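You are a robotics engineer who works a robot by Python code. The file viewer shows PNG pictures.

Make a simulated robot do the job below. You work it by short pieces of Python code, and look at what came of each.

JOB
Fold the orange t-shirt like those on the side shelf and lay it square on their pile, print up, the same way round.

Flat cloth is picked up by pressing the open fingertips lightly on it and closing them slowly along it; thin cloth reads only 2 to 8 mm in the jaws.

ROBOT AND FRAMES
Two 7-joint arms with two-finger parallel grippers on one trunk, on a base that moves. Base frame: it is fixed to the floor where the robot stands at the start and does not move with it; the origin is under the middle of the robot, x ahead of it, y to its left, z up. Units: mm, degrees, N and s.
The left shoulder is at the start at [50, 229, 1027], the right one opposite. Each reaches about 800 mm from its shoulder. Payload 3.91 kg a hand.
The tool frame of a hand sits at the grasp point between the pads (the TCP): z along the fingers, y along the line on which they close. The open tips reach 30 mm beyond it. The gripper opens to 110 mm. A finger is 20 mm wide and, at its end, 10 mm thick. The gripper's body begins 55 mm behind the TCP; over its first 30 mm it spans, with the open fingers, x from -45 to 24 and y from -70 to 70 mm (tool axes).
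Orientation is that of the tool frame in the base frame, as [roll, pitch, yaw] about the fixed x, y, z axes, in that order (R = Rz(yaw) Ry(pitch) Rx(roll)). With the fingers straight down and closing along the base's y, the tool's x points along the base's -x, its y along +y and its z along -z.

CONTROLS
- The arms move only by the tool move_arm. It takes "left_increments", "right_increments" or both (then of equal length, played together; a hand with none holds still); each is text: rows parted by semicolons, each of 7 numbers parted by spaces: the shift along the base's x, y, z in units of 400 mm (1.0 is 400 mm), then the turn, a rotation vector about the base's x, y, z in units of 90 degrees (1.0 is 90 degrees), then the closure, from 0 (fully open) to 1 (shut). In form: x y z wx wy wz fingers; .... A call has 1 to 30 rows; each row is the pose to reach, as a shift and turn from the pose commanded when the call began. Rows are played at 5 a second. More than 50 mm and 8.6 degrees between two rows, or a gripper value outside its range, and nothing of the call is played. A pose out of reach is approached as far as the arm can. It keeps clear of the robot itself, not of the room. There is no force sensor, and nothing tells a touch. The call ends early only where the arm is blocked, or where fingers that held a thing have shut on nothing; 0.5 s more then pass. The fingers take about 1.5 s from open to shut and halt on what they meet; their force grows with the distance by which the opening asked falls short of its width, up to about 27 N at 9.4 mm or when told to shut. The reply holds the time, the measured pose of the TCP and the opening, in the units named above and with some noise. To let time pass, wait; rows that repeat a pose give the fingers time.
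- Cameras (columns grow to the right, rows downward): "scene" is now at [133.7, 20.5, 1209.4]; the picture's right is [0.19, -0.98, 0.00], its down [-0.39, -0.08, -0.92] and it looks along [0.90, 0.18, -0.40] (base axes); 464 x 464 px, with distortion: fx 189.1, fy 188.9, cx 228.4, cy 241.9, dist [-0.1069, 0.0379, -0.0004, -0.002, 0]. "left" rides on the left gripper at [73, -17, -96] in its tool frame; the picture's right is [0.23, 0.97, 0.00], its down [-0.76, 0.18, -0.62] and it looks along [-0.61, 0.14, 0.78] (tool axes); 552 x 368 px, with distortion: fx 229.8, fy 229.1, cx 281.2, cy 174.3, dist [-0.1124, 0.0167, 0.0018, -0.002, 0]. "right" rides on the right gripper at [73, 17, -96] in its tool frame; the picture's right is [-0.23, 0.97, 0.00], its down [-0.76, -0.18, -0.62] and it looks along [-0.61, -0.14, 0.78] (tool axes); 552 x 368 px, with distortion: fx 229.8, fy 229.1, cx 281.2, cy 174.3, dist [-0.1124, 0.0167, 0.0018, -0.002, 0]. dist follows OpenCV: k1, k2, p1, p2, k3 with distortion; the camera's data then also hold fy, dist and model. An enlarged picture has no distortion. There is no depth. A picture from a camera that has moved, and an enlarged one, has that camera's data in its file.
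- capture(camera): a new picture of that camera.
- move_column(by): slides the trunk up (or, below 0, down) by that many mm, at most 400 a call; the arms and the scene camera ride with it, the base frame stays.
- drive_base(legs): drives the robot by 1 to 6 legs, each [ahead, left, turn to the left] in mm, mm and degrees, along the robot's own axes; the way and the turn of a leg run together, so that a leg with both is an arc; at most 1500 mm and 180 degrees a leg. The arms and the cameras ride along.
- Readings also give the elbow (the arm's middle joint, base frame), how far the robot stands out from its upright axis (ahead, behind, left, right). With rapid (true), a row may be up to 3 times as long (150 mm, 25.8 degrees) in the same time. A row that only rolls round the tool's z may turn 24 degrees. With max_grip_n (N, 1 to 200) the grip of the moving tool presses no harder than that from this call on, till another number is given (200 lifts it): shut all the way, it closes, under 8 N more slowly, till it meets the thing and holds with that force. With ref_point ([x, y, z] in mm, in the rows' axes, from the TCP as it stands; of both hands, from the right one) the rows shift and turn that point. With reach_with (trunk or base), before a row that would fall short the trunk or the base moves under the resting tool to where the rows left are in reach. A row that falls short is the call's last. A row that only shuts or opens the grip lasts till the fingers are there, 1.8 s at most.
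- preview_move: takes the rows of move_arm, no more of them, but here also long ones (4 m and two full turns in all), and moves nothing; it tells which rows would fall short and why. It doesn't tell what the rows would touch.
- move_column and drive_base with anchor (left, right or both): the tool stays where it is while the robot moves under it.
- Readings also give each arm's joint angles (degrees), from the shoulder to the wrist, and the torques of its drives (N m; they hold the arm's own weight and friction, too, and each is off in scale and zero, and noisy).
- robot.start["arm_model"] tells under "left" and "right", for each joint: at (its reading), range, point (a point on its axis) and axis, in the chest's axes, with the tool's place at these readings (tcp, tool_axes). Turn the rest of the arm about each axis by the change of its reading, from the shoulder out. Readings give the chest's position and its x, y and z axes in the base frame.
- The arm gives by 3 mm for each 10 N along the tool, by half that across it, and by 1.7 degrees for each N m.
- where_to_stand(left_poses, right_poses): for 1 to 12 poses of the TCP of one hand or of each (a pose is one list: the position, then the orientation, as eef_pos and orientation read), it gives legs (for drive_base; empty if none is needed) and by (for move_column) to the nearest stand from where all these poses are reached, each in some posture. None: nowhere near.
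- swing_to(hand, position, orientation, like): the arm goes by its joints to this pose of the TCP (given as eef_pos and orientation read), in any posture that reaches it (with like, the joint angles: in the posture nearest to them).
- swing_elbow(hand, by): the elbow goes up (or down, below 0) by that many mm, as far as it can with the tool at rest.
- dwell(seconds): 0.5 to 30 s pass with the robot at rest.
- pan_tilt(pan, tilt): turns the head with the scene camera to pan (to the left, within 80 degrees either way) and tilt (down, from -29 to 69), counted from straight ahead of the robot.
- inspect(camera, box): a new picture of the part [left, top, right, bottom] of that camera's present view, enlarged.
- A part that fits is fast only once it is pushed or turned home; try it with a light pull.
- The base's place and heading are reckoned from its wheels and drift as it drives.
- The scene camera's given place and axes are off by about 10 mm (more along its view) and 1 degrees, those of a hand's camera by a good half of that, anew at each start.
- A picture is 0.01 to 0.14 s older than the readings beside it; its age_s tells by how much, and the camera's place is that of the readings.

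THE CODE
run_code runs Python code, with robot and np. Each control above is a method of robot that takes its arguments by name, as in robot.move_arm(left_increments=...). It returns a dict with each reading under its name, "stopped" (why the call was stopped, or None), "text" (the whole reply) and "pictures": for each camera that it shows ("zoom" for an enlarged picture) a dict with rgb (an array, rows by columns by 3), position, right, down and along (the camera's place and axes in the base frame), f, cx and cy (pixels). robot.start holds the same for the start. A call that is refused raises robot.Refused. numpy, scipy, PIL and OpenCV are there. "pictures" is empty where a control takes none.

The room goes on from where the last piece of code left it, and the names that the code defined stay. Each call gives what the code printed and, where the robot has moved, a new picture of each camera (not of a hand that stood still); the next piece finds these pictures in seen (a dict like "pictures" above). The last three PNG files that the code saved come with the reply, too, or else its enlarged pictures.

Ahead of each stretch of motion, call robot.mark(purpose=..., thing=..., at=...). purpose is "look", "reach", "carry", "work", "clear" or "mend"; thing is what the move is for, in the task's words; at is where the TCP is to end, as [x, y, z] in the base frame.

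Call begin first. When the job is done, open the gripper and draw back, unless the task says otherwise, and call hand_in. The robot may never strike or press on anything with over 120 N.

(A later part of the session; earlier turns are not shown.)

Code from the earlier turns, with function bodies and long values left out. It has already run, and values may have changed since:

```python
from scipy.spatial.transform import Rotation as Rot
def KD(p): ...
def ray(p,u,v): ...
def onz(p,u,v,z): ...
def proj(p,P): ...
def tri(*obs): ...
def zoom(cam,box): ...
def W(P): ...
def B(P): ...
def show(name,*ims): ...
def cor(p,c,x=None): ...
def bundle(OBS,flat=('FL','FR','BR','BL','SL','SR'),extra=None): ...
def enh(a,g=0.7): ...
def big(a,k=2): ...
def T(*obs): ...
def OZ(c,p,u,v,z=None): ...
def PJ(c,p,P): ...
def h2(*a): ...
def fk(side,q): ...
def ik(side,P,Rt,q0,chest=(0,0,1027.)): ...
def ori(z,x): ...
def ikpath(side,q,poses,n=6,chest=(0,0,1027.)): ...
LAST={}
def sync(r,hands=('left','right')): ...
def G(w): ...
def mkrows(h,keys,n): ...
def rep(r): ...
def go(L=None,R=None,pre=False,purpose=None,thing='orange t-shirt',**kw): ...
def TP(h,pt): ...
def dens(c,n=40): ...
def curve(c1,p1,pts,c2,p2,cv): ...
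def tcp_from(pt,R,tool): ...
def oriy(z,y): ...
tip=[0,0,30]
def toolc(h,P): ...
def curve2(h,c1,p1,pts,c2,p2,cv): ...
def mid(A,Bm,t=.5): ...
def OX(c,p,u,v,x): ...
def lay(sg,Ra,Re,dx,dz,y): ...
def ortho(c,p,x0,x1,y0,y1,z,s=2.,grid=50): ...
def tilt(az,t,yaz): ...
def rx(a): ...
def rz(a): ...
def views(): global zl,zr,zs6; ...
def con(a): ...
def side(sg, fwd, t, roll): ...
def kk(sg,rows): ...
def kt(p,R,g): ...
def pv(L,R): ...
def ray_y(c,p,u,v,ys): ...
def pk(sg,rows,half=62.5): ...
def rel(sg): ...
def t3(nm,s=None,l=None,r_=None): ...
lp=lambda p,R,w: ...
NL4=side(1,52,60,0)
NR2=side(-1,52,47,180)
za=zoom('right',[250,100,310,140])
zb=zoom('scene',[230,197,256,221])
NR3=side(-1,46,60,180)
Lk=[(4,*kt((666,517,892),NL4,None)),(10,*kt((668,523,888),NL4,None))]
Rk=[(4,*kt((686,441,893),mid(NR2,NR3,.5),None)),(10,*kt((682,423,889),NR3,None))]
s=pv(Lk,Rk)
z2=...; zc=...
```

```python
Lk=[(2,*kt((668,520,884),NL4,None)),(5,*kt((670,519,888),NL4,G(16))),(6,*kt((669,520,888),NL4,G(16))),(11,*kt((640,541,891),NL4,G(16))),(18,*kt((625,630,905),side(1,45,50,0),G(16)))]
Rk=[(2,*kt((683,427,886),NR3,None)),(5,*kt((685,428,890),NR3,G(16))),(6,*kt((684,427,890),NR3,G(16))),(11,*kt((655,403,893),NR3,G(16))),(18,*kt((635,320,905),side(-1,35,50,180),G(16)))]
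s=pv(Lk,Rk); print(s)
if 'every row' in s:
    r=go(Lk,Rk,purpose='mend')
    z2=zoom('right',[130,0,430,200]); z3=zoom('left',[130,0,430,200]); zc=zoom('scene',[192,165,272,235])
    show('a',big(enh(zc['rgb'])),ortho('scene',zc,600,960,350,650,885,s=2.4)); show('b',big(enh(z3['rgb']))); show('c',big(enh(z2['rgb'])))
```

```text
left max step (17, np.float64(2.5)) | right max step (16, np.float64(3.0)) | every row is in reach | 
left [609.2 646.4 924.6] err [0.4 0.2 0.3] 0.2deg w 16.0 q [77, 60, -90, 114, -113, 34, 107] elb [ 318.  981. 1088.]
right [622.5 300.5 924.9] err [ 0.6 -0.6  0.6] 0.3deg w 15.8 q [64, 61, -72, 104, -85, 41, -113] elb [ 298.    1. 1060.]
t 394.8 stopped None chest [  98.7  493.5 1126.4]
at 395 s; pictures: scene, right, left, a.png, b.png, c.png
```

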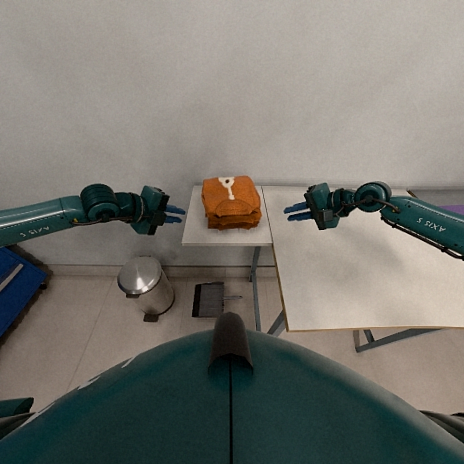

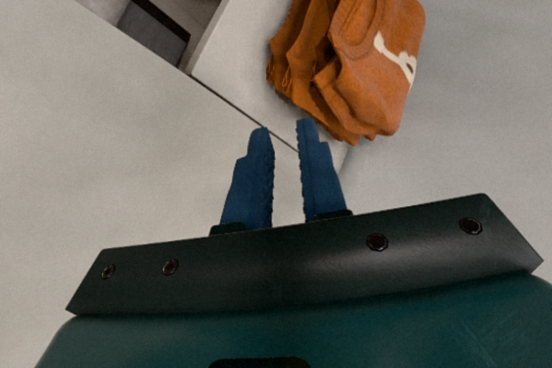

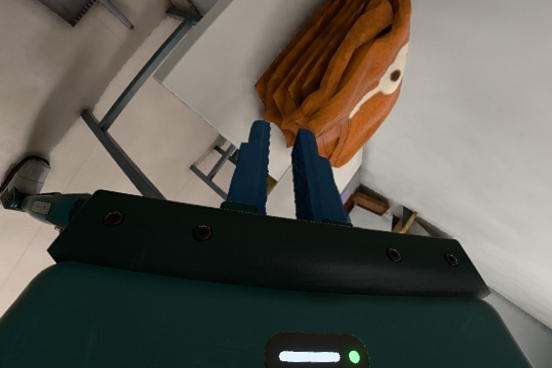

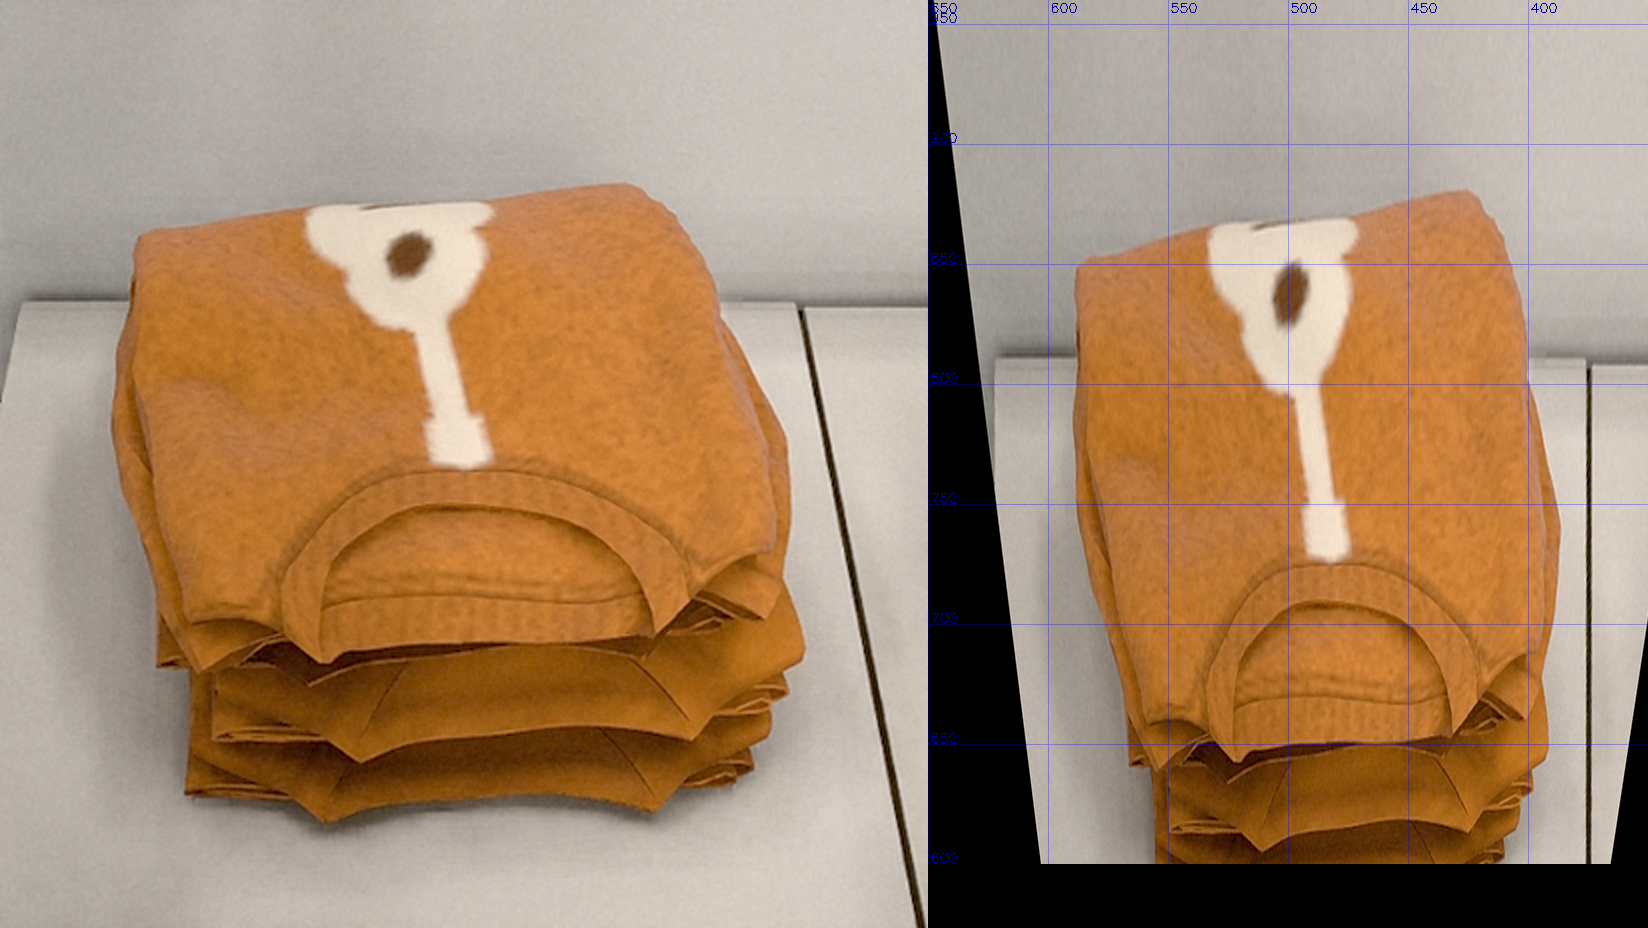

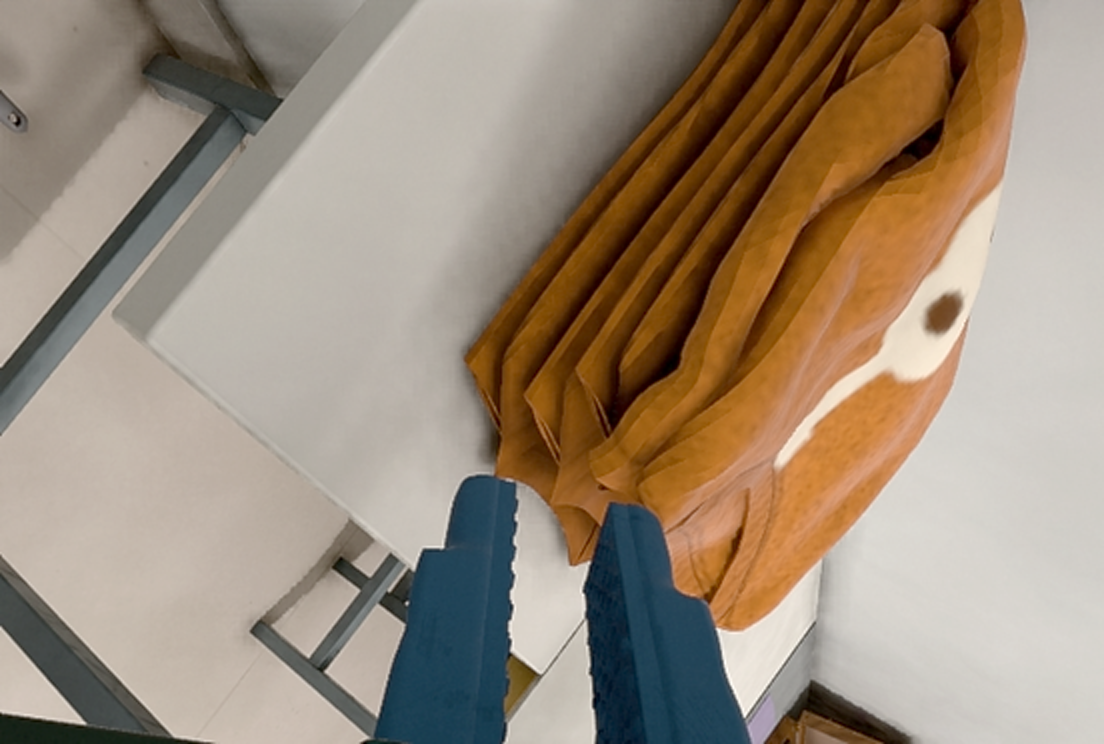

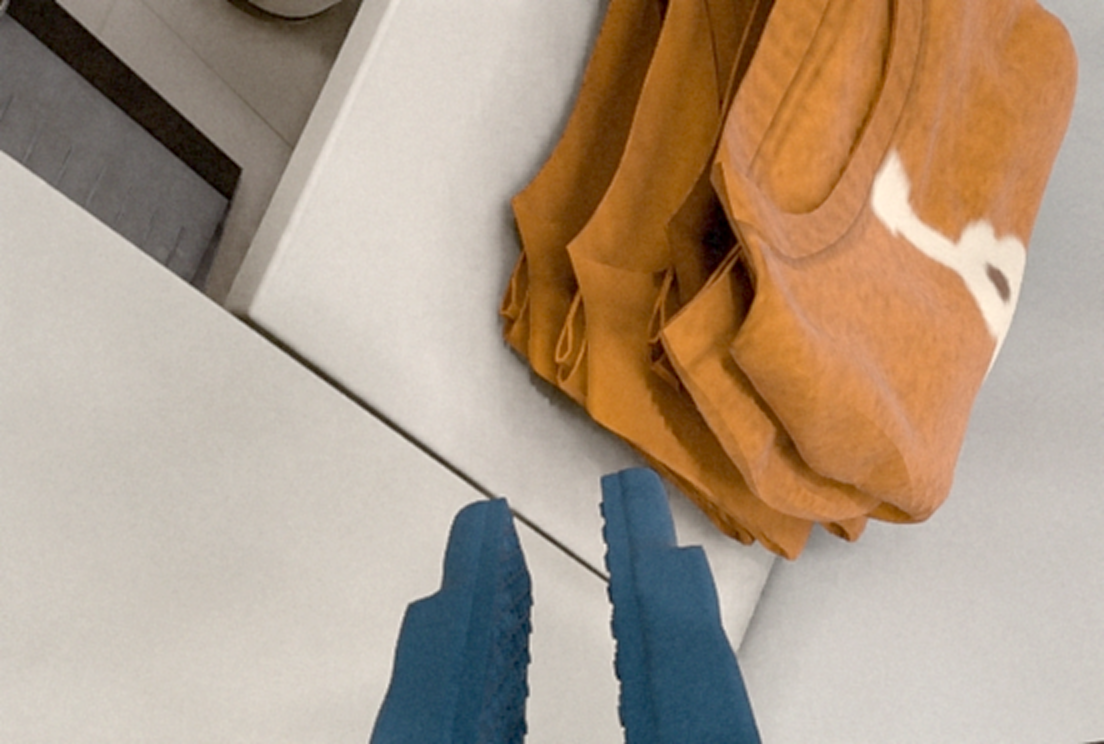

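```python
za,zb=z2,z3
t3('hole',(409,255),(943,312),(997,283))
t3('head',(462,465),(777,465),(885,180))
t3('neckR',(657,636),None,(718,160))
t3('shR',(772,552),None,(733,350))
t3('hemR',(768,617),None,(662,335))
t3('shL',(188,620),(640,490),None)
t3('hemL',(200,672),(592,465),None)
t3('top cL',(157,666),(576,372),None)
t3('mid cL',(212,740),(526,395),None)
t3('bot cL',(185,793),(466,360),None)
t3('mid nR',(694,738),None,(568,248)); t3('bot nR',(654,812),(570,565),(512,200)); t3('top nR',(648,657),None,(668,225))
t3('mid nL',(360,762),(553,505),None); t3('bot nL',(327,821),(497,475),None)
zl=zoom('left',[280,0,430,100]); zr=zoom('right',[300,0,450,160])
show('a',big(enh(zl['rgb']))); show('b',big(enh(zr['rgb'])))
```

```text
hole [804. 498. 909.] [2.5, 0.8, 1.8]
head [730. 482. 887.] [3.7, 1.1, 3.0]
neckR [664. 430. 877.] [1.9, 1.9]
shR [692. 395. 884.] [2.0, 2.0]
hemR [685. 395. 865.] [1.5, 1.5]
shL [666. 559. 882.] [2.1, 2.1]
hemL [666. 557. 863.] [2.2, 2.2]
top cL [684. 572. 847.] [1.7, 1.7]
mid cL [676. 557. 826.] [2.3, 2.3]
bot cL [673. 567. 806.] [2.0, 2.0]
mid nR [672. 414. 830.] [1.8, 1.8]
bot nR [661. 424. 812.] [3.3, 1.8, 1.7]
top nR [683. 429. 853.] [2.2, 2.2]
mid nL [659. 512. 834.] [2.7, 2.7]
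bot nL [656. 522. 812.] [2.5, 2.5]
at 395 s; pictures: a.png, b.png
```

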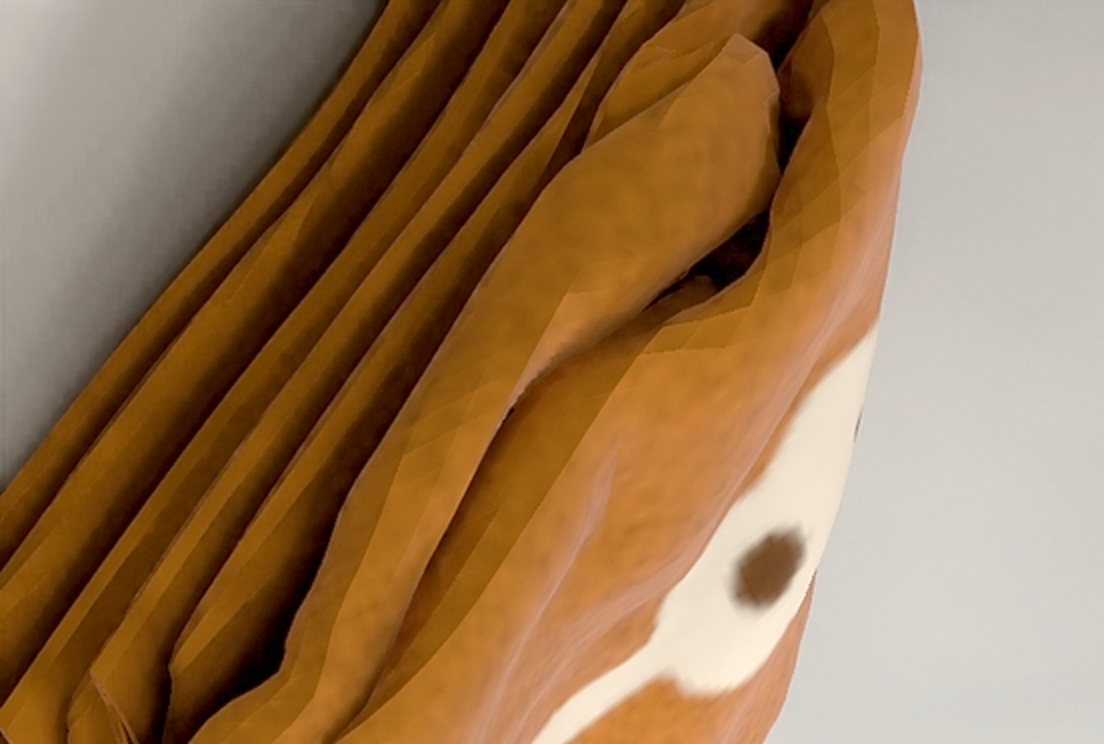

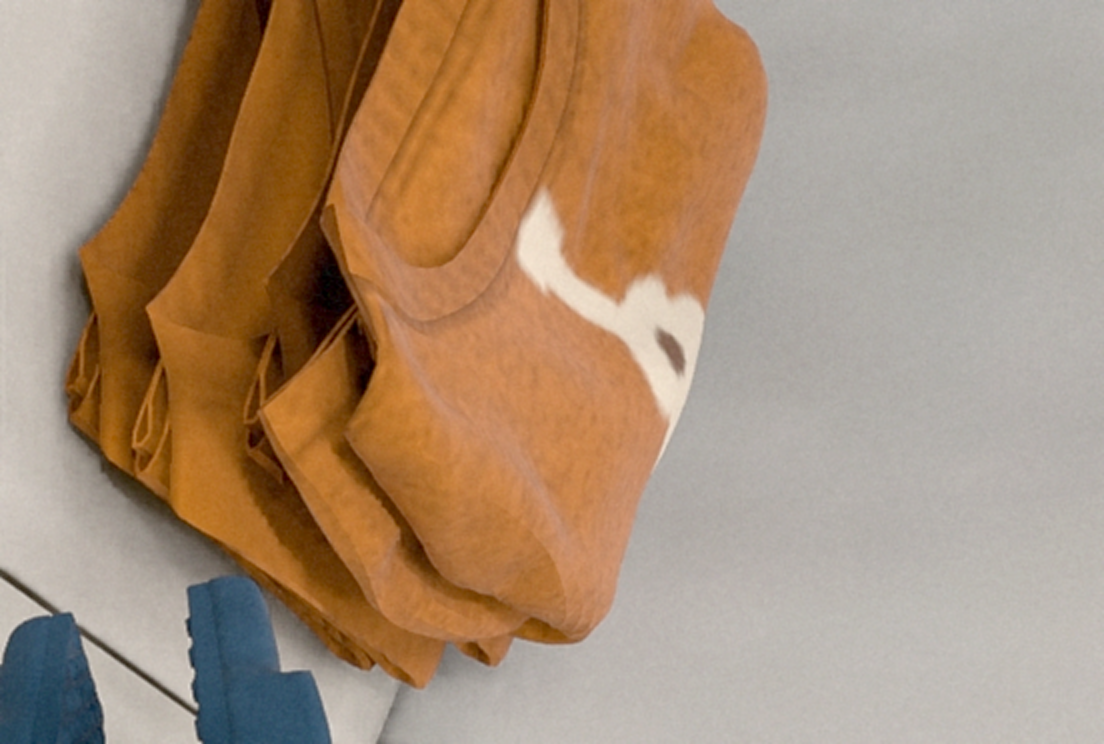

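```python
VL=side(1,33,62,0); PU=side(-1,8,45,170)
Lk=[(12,*kt((790,665,895),VL,G(16)))]
Rk=[(10,*kt((705,345,850),PU,1.))]
s=pv(Lk,Rk); print(s)
if 'every row' in s:
    r=go(Lk,Rk,purpose='mend')
    z3=zoom('left',[170,0,440,180]); z2=zoom('right',[150,0,450,200])
    show('a',big(enh(z3['rgb']))); show('b',big(enh(z2['rgb'])))
```

```text
left max step (19, np.float64(1.8)) | right max step (13, np.float64(2.9)) | every row is in reach | 
left [774.9 687.  908.8] err [-0.7 -0.2 -0.3] 0.1deg w 16.0 q [66, 36, -67, 55, -56, 46, 24] elb [ 391.  891. 1028.]
right [702.1 323.7 872.3] err [ 0.  -0.3  1.1] 0.3deg w 0.0 q [68, 34, -69, 58, -67, 68, -152] elb [ 397.  105. 1031.]
t 397.6 stopped None chest [  98.6  493.7 1126.4]
at 398 s; pictures: scene, right, left, a.png, b.png
```

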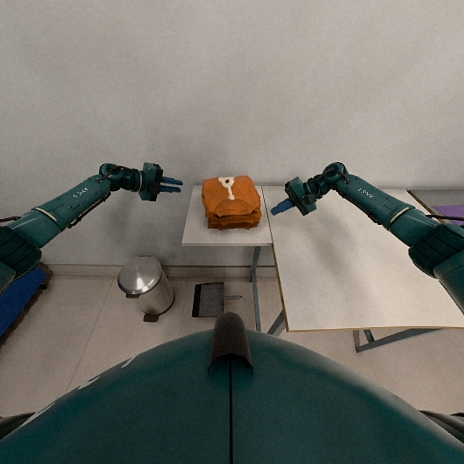

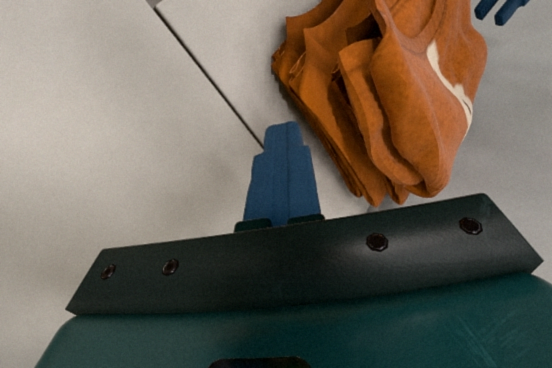

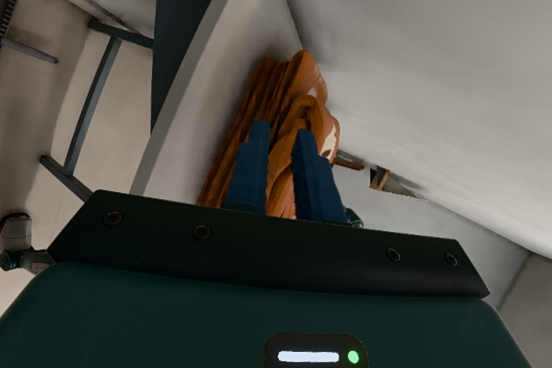

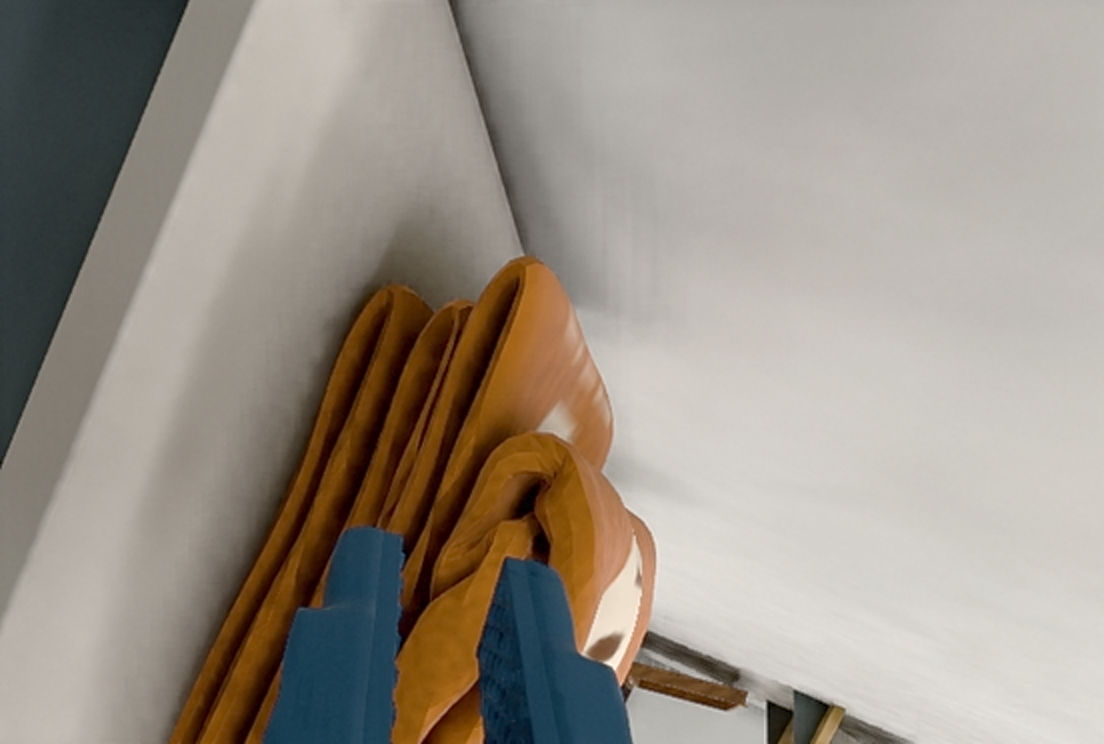

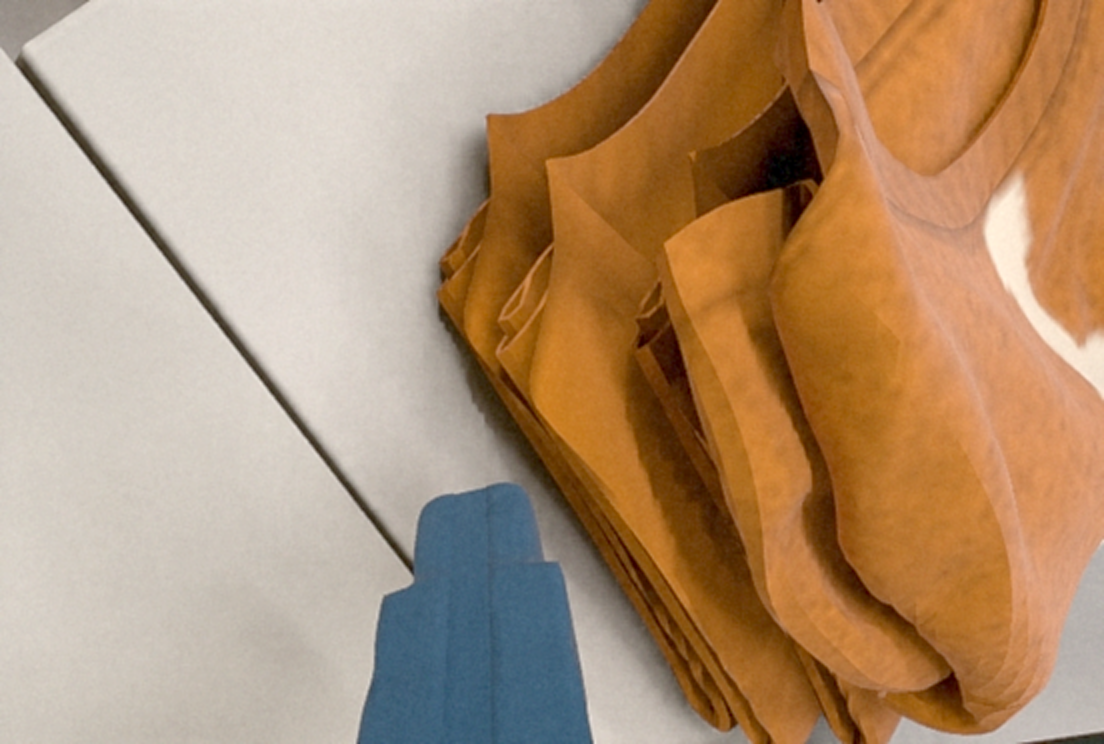

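```python
for nm,(u,v) in dict(Zup=(520,520),Zup2=(533,530),Zlow=(432,590),bot=(470,490),apex=(535,433),top=(600,560),topshirt=(527,257),mid=(455,302),botshirt=(393,286),hemhalf=(400,690)).items():
    print(nm,ray_y('left',z3,*h2(u,v),[590,580,570]))
for nm,(u,v) in dict(Zup=(945,675),apex=(975,730),top=(1045,680),low=(885,693),Zbulge=(850,680)).items():
    print('R',nm,ray_y('right',z2,*h2(u,v),[400,410,420]))
za=zoom('left',[260,75,350,165]); zb=zoom('right',[360,140,460,207])
show('a',big(enh(za['rgb'])));show('b',big(enh(zb['rgb'])))
```

```text
Zup [[820.0, 590.0, 884.0], [822.0, 580.0, 881.0], [823.0, 570.0, 878.0]]
Zup2 [[819.0, 590.0, 888.0], [821.0, 580.0, 886.0], [822.0, 570.0, 883.0]]
Zlow [[793.0, 590.0, 870.0], [794.0, 580.0, 867.0], [794.0, 570.0, 863.0]]
bot [[822.0, 590.0, 867.0], [824.0, 580.0, 864.0], [826.0, 570.0, 860.0]]
apex [[842.0, 590.0, 877.0], [845.0, 580.0, 874.0], [848.0, 570.0, 871.0]]
top [[819.0, 590.0, 908.0], [821.0, 580.0, 906.0], [822.0, 570.0, 905.0]]
topshirt [[884.0, 590.0, 854.0], [888.0, 580.0, 850.0], [893.0, 570.0, 845.0]]
mid [[867.0, 590.0, 840.0], [870.0, 580.0, 835.0], [874.0, 570.0, 831.0]]
botshirt [[865.0, 590.0, 821.0], [868.0, 580.0, 816.0], [872.0, 570.0, 810.0]]
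hemhalf [[765.0, 590.0, 874.0], [764.0, 580.0, 871.0], [763.0, 570.0, 868.0]]
R Zup [[799.0, 400.0, 901.0], [814.0, 410.0, 896.0], [829.0, 420.0, 891.0]]
R apex [[820.0, 400.0, 906.0], [837.0, 410.0, 901.0], [853.0, 420.0, 897.0]]
R top [[792.0, 400.0, 920.0], [807.0, 410.0, 917.0], [821.0, 420.0, 914.0]]
R low [[813.0, 400.0, 885.0], [829.0, 410.0, 879.0], [846.0, 420.0, 873.0]]
R Zbulge [[811.0, 400.0, 876.0], [827.0, 410.0, 869.0], [843.0, 420.0, 862.0]]
at 398 s; pictures: a.png, b.png
```

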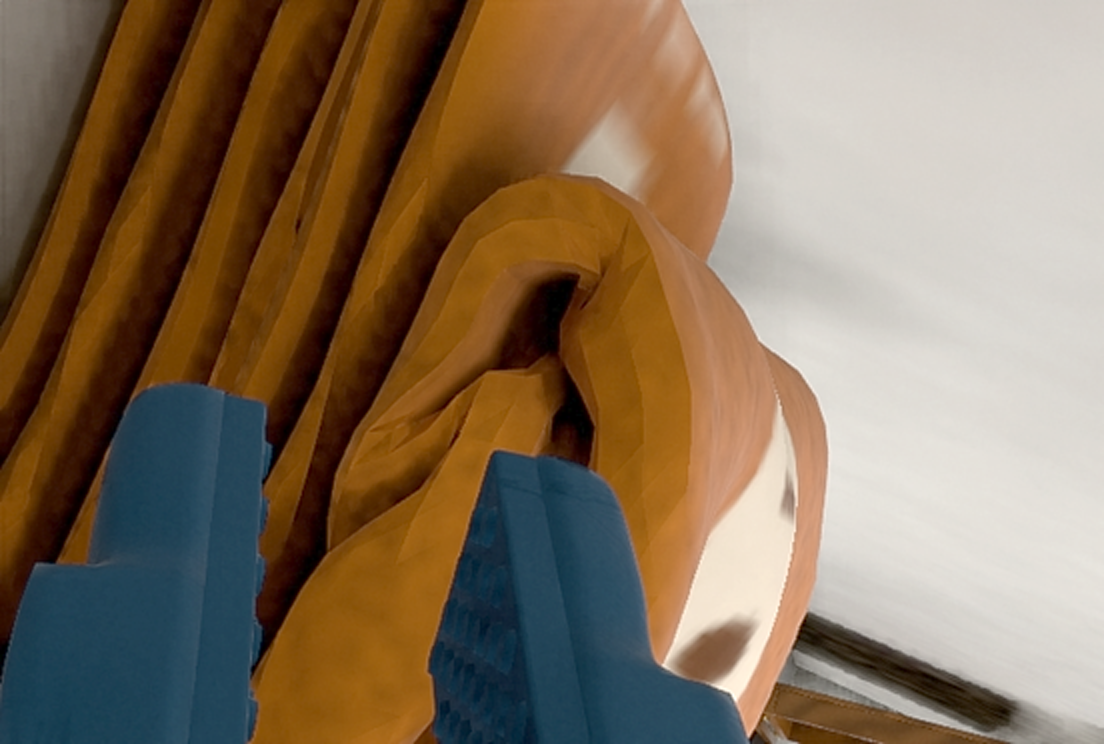

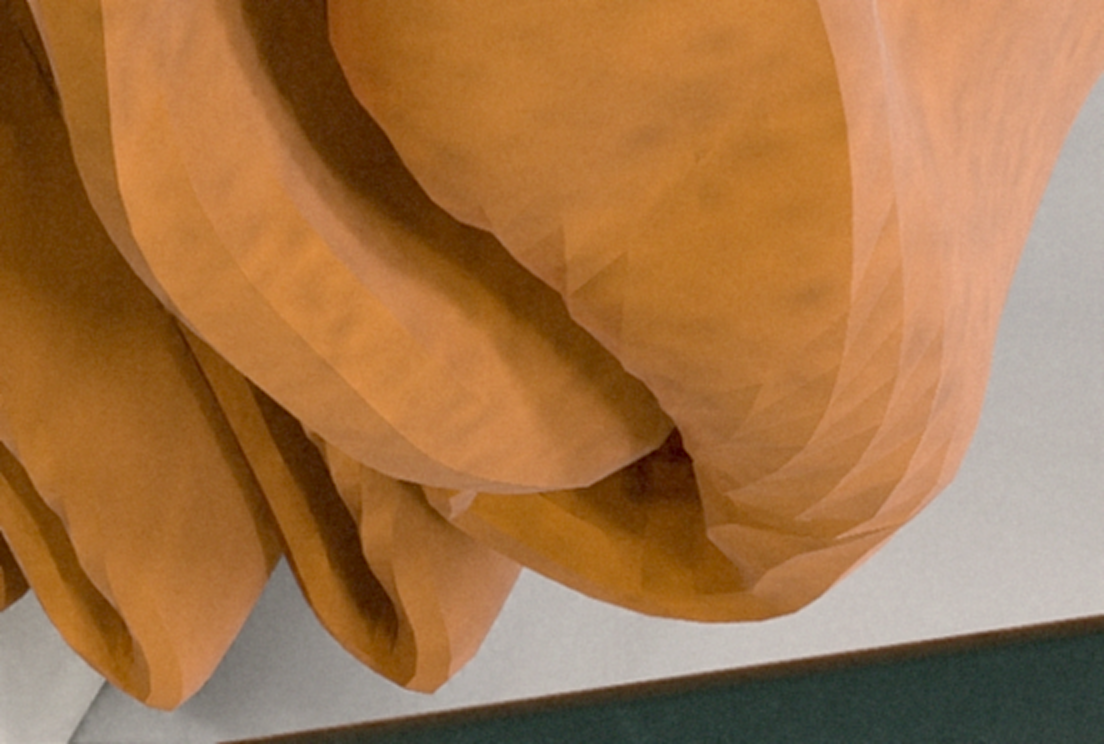

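```python
PU=side(-1,8,45,176)
Rk=[(5,*kt((732,362,828),PU,1.)),(7,*kt((732,371,827),PU,1.)),(17,*kt((723,397,827),PU,1.))]
s=pv(None,Rk); print(s)
def pile_now(zc,pts):
    for nm,(a,b),z in pts:
        A=OZ('scene',zc,*h2(*a),z);B_=OZ('scene',zc,*h2(*b),z);d=A-B_;y=np.arctan2(-d[0],d[1]);m=(A+B_)/2
        print(nm,'neck mid',m[:2].round(0),'yaw %.1f'%np.degrees(y),'centre',(m[:2]+111*np.array([np.cos(y),np.sin(y)])).round(0))
if 'every row' in s:
    r=go(None,Rk,purpose='mend',thing='pile of shirts')
    zc=zoom('scene',[180,150,275,245])
    show('a',big(enh(zc['rgb'])))
    print('original:'); pile_now(zc,[('top',((300,666),(585,679)),851),('mid',((316,702),(590,711)),831),('bot',((293,749),(557,767)),809)])
```

```text
right max step (10, np.float64(1.6)) | every row is in reach | 
left [775.  687.2 908.9] err [-0.5  0.  -0.2] 0.2deg w 16.0 q [66, 36, -68, 55, -56, 45, 24] elb [ 391.  891. 1029.]
right [720.5 376.1 848.9] err [0.4 0.1 0.7] 0.3deg w 0.0 q [67, 24, -70, 48, -69, 66, -159] elb [ 418.  153. 1021.]
t 402.0 stopped None chest [  98.6  493.7 1126.4]
original:
top neck mid [672. 505.] yaw -3.8 centre [783. 498.]
mid neck mid [676. 502.] yaw -2.7 centre [787. 497.]
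bot neck mid [672. 512.] yaw -5.4 centre [782. 502.]
at 402 s; pictures: scene, right, a.png
```

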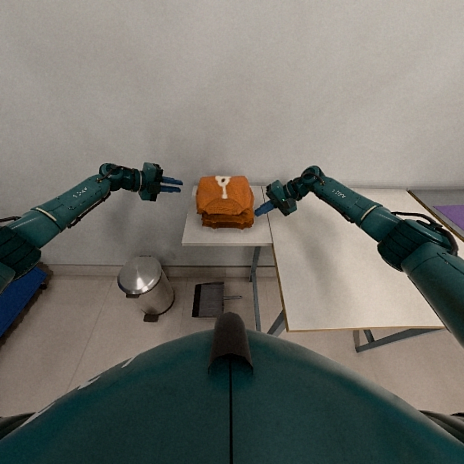

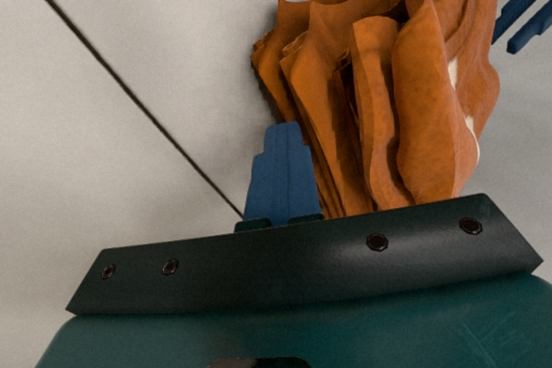

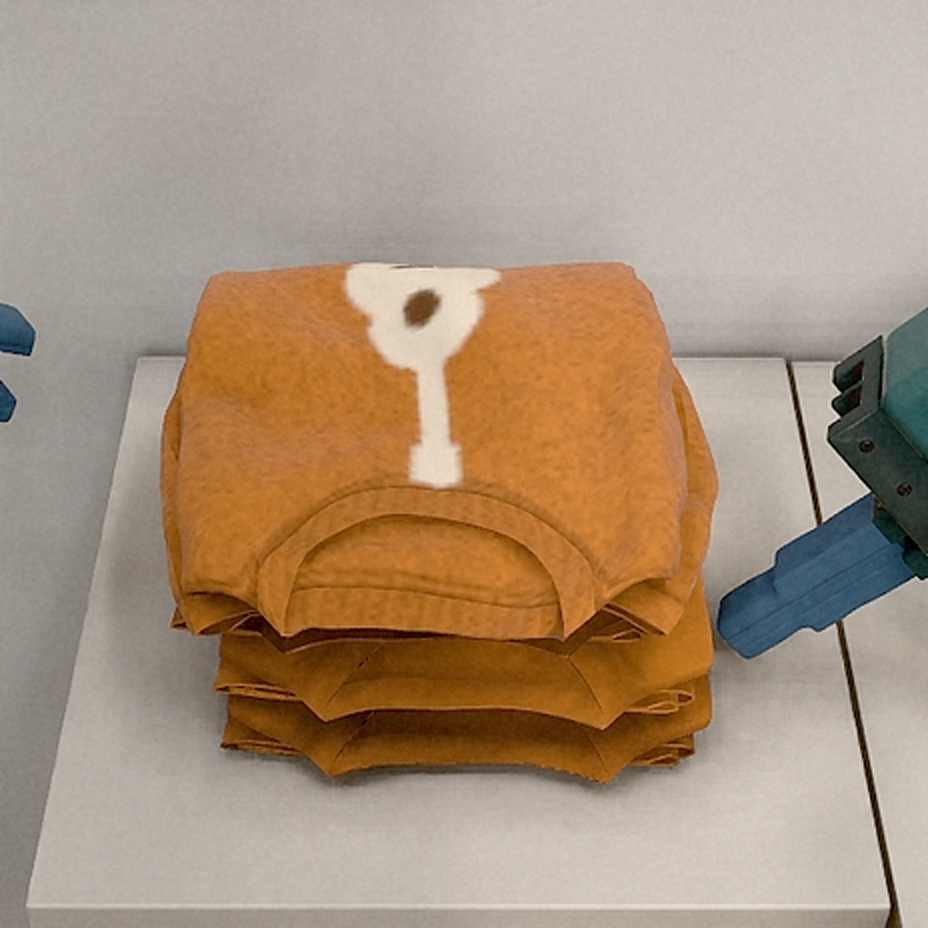

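```python
pile_now(zc,[('ours',((284,636),(564,640)),877),('top',((283,654),(563,657)),851),('mid',((326,721),(604,728)),831),('bot',((332,776),(604,782)),809)])
print('top cL',OZ('scene',zc,*h2(171,627),847),'mid cL',OZ('scene',zc,*h2(215,688),826),'bot cL',OZ('scene',zc,*h2(220,746),805))
print('orig top cL',OZ('scene',zc,*h2(190,632),847),'mid',OZ('scene',zc,*h2(207,668),826),'bot',OZ('scene',zc,*h2(185,713),805))
z3=zoom('left',[190,20,400,160])
show('a',big(enh(z3['rgb'])))
```

```text
ours neck mid [661. 511.] yaw -1.2 centre [772. 509.]
top neck mid [681. 512.] yaw -0.9 centre [792. 510.]
mid neck mid [667. 497.] yaw -2.0 centre [778. 494.]
bot neck mid [661. 496.] yaw -1.7 centre [772. 493.]
top cL [700.2 602.7 847. ] mid cL [690.8 588.3 826. ] bot cL [681.9 588.  805. ]
orig top cL [697.5 595.6 847. ] mid [701.3 592.2 826. ] bot [699.3 602.6 805. ]
at 402 s; pictures: a.png
```

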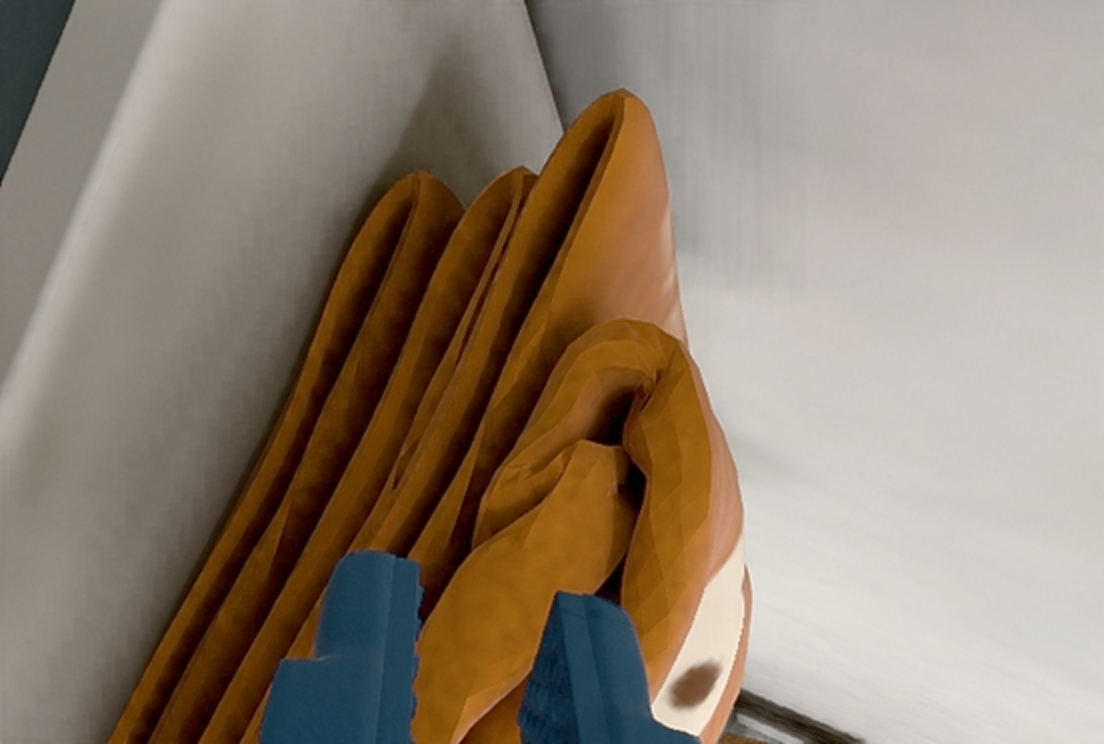

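```python
print('left far',[OZ('scene',zc,*h2(u,v),z).round(0).tolist() for u,v,z in [(213,273,900),(195,315,890),(186,365,890)]])
print('right far',[OZ('scene',zc,*h2(u,v),z).round(0).tolist() for u,v,z in [(632,266,903),(652,300,892),(670,355,892)]])
for nm,(u,v) in dict(apex=(630,320),Cin=(628,425),Cmid=(675,440),Cout=(718,450),Cin2=(622,590),Cmid2=(675,560),hollow=(615,415),Zup=(600,445),Zlow=(480,535),kink=(655,385)).items():
    print(nm,ray_y('left',z3,*h2(u,v),[603,595]))
def ry(d): return Rot.from_euler('y',d,degrees=True).as_matrix()
EL_=side(1,46,88,0); ER_=side(-1,46,88,0)
VR=side(-1,33,62,0)
Rk=[(4,*kt((722,365,845),mid(PU,side(-1,15,55,120),.2),G(6))),(16,*kt((745,335,905),side(-1,25,62,80),G(16))),(28,*kt((795,345,897),VR,G(20)))]
s=pv(None,Rk); print(s)
if 'every row' in s:
    r=go(None,Rk,purpose='mend')
    z2=zoom('right',[160,20,370,160])
    show('a',big(enh(z2['rgb'])))
```

```text
left far [[844.0, 595.0, 900.0], [831.0, 602.0, 890.0], [798.0, 602.0, 890.0]]
right far [[844.0, 433.0, 903.0], [839.0, 425.0, 892.0], [801.0, 420.0, 892.0]]
apex [[859.0, 603.0, 878.0], [862.0, 595.0, 875.0]]
Cin [[842.0, 603.0, 886.0], [844.0, 595.0, 884.0]]
Cmid [[842.0, 603.0, 896.0], [845.0, 595.0, 894.0]]
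Cout [[844.0, 603.0, 904.0], [846.0, 595.0, 902.0]]
Cin2 [[814.0, 603.0, 899.0], [815.0, 595.0, 898.0]]
Cmid2 [[823.0, 603.0, 906.0], [824.0, 595.0, 904.0]]
hollow [[842.0, 603.0, 883.0], [845.0, 595.0, 881.0]]
Zup [[836.0, 603.0, 883.0], [838.0, 595.0, 881.0]]
Zlow [[812.0, 603.0, 869.0], [813.0, 595.0, 866.0]]
kink [[850.0, 603.0, 888.0], [853.0, 595.0, 886.0]]
right max step (11, np.float64(9.2)) | right hand would fall short: row 26, 27, 28 (row 26: the arm is stretched; short by 4.0 mm and 270.0 degrees; another posture of the arm reaches the last pose; with reach_with the robot looks for a place from which the rows are in reach) |
at 402 s; pictures: scene
```

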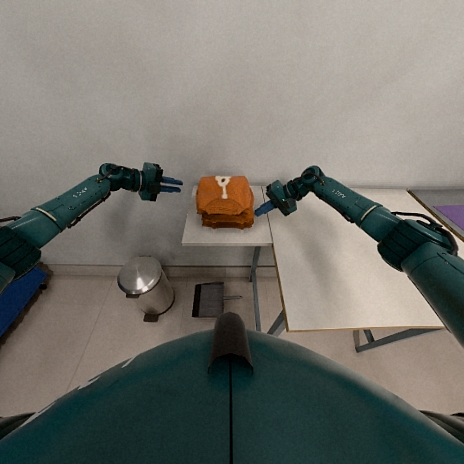

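```python
CH2=(98.6,493.7,1126.3)
ikpath('right',np.array(LAST['right_joint angles'],float),[(p_,R) for _,p_,R,_ in Rk],n=8,chest=CH2)
for h,sg,y,q0 in(('left',1,585,np.array(LAST['left_joint angles'],float)),('right',-1,440,np.array([66,36,-68,55,-56,45,24.]))):
    for x,z,pitch,fw in [(843,894,35,46),(843,894,35,52),(868,925,0,46),(868,925,0,52),(862,900,0,52)]:
        R=ry(pitch)@side(sg,fw,85,0); q,e=ik(h,tcp_from((x,y,z),R,tip),R,q0,CH2); print(h,(x,z,pitch,fw),q.round(0),round(e,1),'cam',(np.array([x,y,z])+R@np.array([73,0,-126])).round(0))
for mids in [((735,350,905),(15,62,80)),((740,345,910),(15,70,85))]:
  for end in [((785,345,897),(33,62,0)),((790,350,900),(38,66,0))]:
    Rk=[(4,*kt((722,365,845),mid(PU,side(-1,15,55,120),.25),G(6))),(17,*kt(mids[0],side(-1,*mids[1]),G(16))),(30,*kt(end[0],side(-1,*end[1]),G(20)))]
    print(mids,end,pv(None,Rk))
```

```text
right [718.8 343.2 865.3] [  66.   29.  -65.   51.  -69.   68. -148.] 0.0 elbow [ 408.  131. 1021.]
right [733.8 311.  919.1] [ 70.  42. -76.  64. -46.  47. -61.] 0.0 elbow [ 378.   71. 1047.]
right [780.6 322.8 911.1] [ 77.  35. -89.  54. -35.  38.  17.] 0.0 elbow [ 406.  103. 1065.]
left (843, 894, 35, 46) [ 73.  19. -74.  38. -56.  40.  54.] 0.0 cam [817. 725. 926.]
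left (843, 894, 35, 52) [ 75.  22. -82.  47. -64.  31.  69.] 0.1 cam [805. 720. 934.]
left (868, 925, 0, 46) [ 60.  15. -47.  37. -45.  31.  -2.] 0.0 cam [828. 725. 936.]
left (868, 925, 0, 52) [ 56.  17. -48.  47. -51.  20.   6.] 0.1 cam [814. 720. 936.]
left (862, 900, 0, 52) [ 53.  16. -44.  45. -49.  21.   0.] 0.1 cam [808. 720. 911.]
right (843, 894, 35, 46) [ 73.  16. -76.  38. -58.  36.  57.] 0.1 cam [817. 300. 926.]
right (843, 894, 35, 52) [ 76.  18. -85.  46. -66.  29.  74.] 0.0 cam [805. 305. 934.]
right (868, 925, 0, 46) [ 60.  11. -47.  37. -47.  28.  -1.] 0.1 cam [828. 300. 936.]
right (868, 925, 0, 52) [ 57.  13. -49.  46. -54.  17.   8.] 0.0 cam [814. 305. 936.]
right (862, 900, 0, 52) [ 54.  12. -45.  44. -52.  18.   1.] 0.0 cam [808. 305. 911.]
((735, 350, 905), (15, 62, 80)) ((785, 345, 897), (33, 62, 0)) right max step (11, np.float64(8.5)) | right hand would fall short: row 28, 29, 30 (row 28: the arm is stretched; short by 6.0 mm and 253.0 degrees; another posture of the arm reaches the last pose; with reach_with the robot looks for a place from which the rows are in reach) | 
((735, 350, 905), (15, 62, 80)) ((790, 350, 900), (38, 66, 0)) right max step (11, np.float64(8.7)) | right hand would fall short: row 27, 28, 29, 30 (row 27: the arm is stretched; short by 6.0 mm and 253.0 degrees; another posture of the arm reaches the last pose; with reach_with the robot looks for a place from which the rows are in reach) | 
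((740, 345, 910), (15, 70, 85)) ((785, 345, 897), (33, 62, 0)) right max step (11, np.float64(8.9)) | right hand would fall short: row 28, 29, 30 (row 28: the arm is stretched; short by 3.0 mm and 261.0 degrees; another posture of the arm reaches the last pose; with reach_with the robot looks for a place from which the rows are in reach) | 
((740, 345, 910), (15, 70, 85)) ((790, 350, 900), (38, 66, 0)) right max step (11, np.float64(9.1)) | right hand would fall short: row 28, 29, 30 (row 28: the arm is stretched; short by 5.0 mm and 262.0 degrees; another posture of the arm reaches the last pose; with reach_with the robot looks for a place from which the rows are in reach) |
at 402 s; pictures: scene
```

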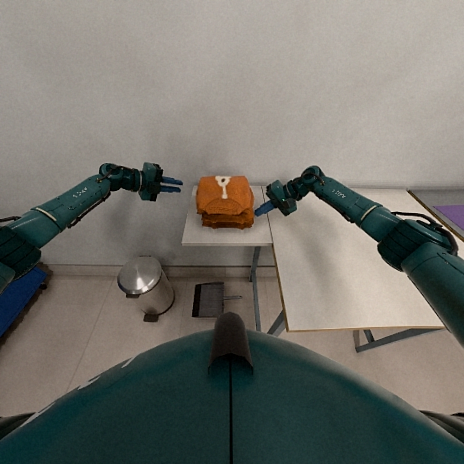

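```python
Rk=[(4,*kt((722,365,845),mid(PU,side(-1,15,55,120),.25),G(6))),(17,*kt((750,345,905),side(-1,24,62,85),G(16)))]
s=pv(None,Rk); print(s)
if 'every row' in s:
    r=go(None,Rk,purpose='mend')
    Rk=[(15,*kt((800,362,897),side(-1,35,62,0),G(22)))]
    s=pv(None,Rk); print(s)
    if 'every row' in s:
        r=go(None,Rk,purpose='mend')
        z2=zoom('right',[160,20,370,160]); zc=zoom('scene',[180,150,275,245])
        show('a',big(enh(z2['rgb']))); show('b',big(enh(zc['rgb'])))
```

```text
right max step (11, np.float64(8.4)) | every row is in reach | 
left [774.9 687.1 909. ] err [-0.7 -0.1 -0.1] 0.2deg w 16.0 q [66, 36, -68, 55, -56, 45, 24] elb [ 391.  891. 1029.]
right [739.  320.8 919.4] err [-0.2 -0.   0.3] 0.2deg w 14.8 q [68, 39, -72, 62, -50, 49, -65] elb [ 384.   83. 1038.]
t 405.9 stopped None chest [  98.6  493.6 1126.3]
right max step (4, np.float64(7.8)) | every row is in reach | 
left [775.  687.2 908.9] err [-0.5  0.  -0.2] 0.2deg w 16.0 q [66, 36, -68, 55, -56, 45, 24] elb [ 391.  891. 1029.]
right [785.  339.9 912.2] err [ 0.2 -0.4  1.1] 0.3deg w 20.8 q [76, 33, -88, 55, -40, 35, 22] elb [ 409.  110. 1063.]
t 409.8 stopped None chest [  98.7  493.5 1126.3]
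at 410 s; pictures: scene, right, a.png, b.png
```

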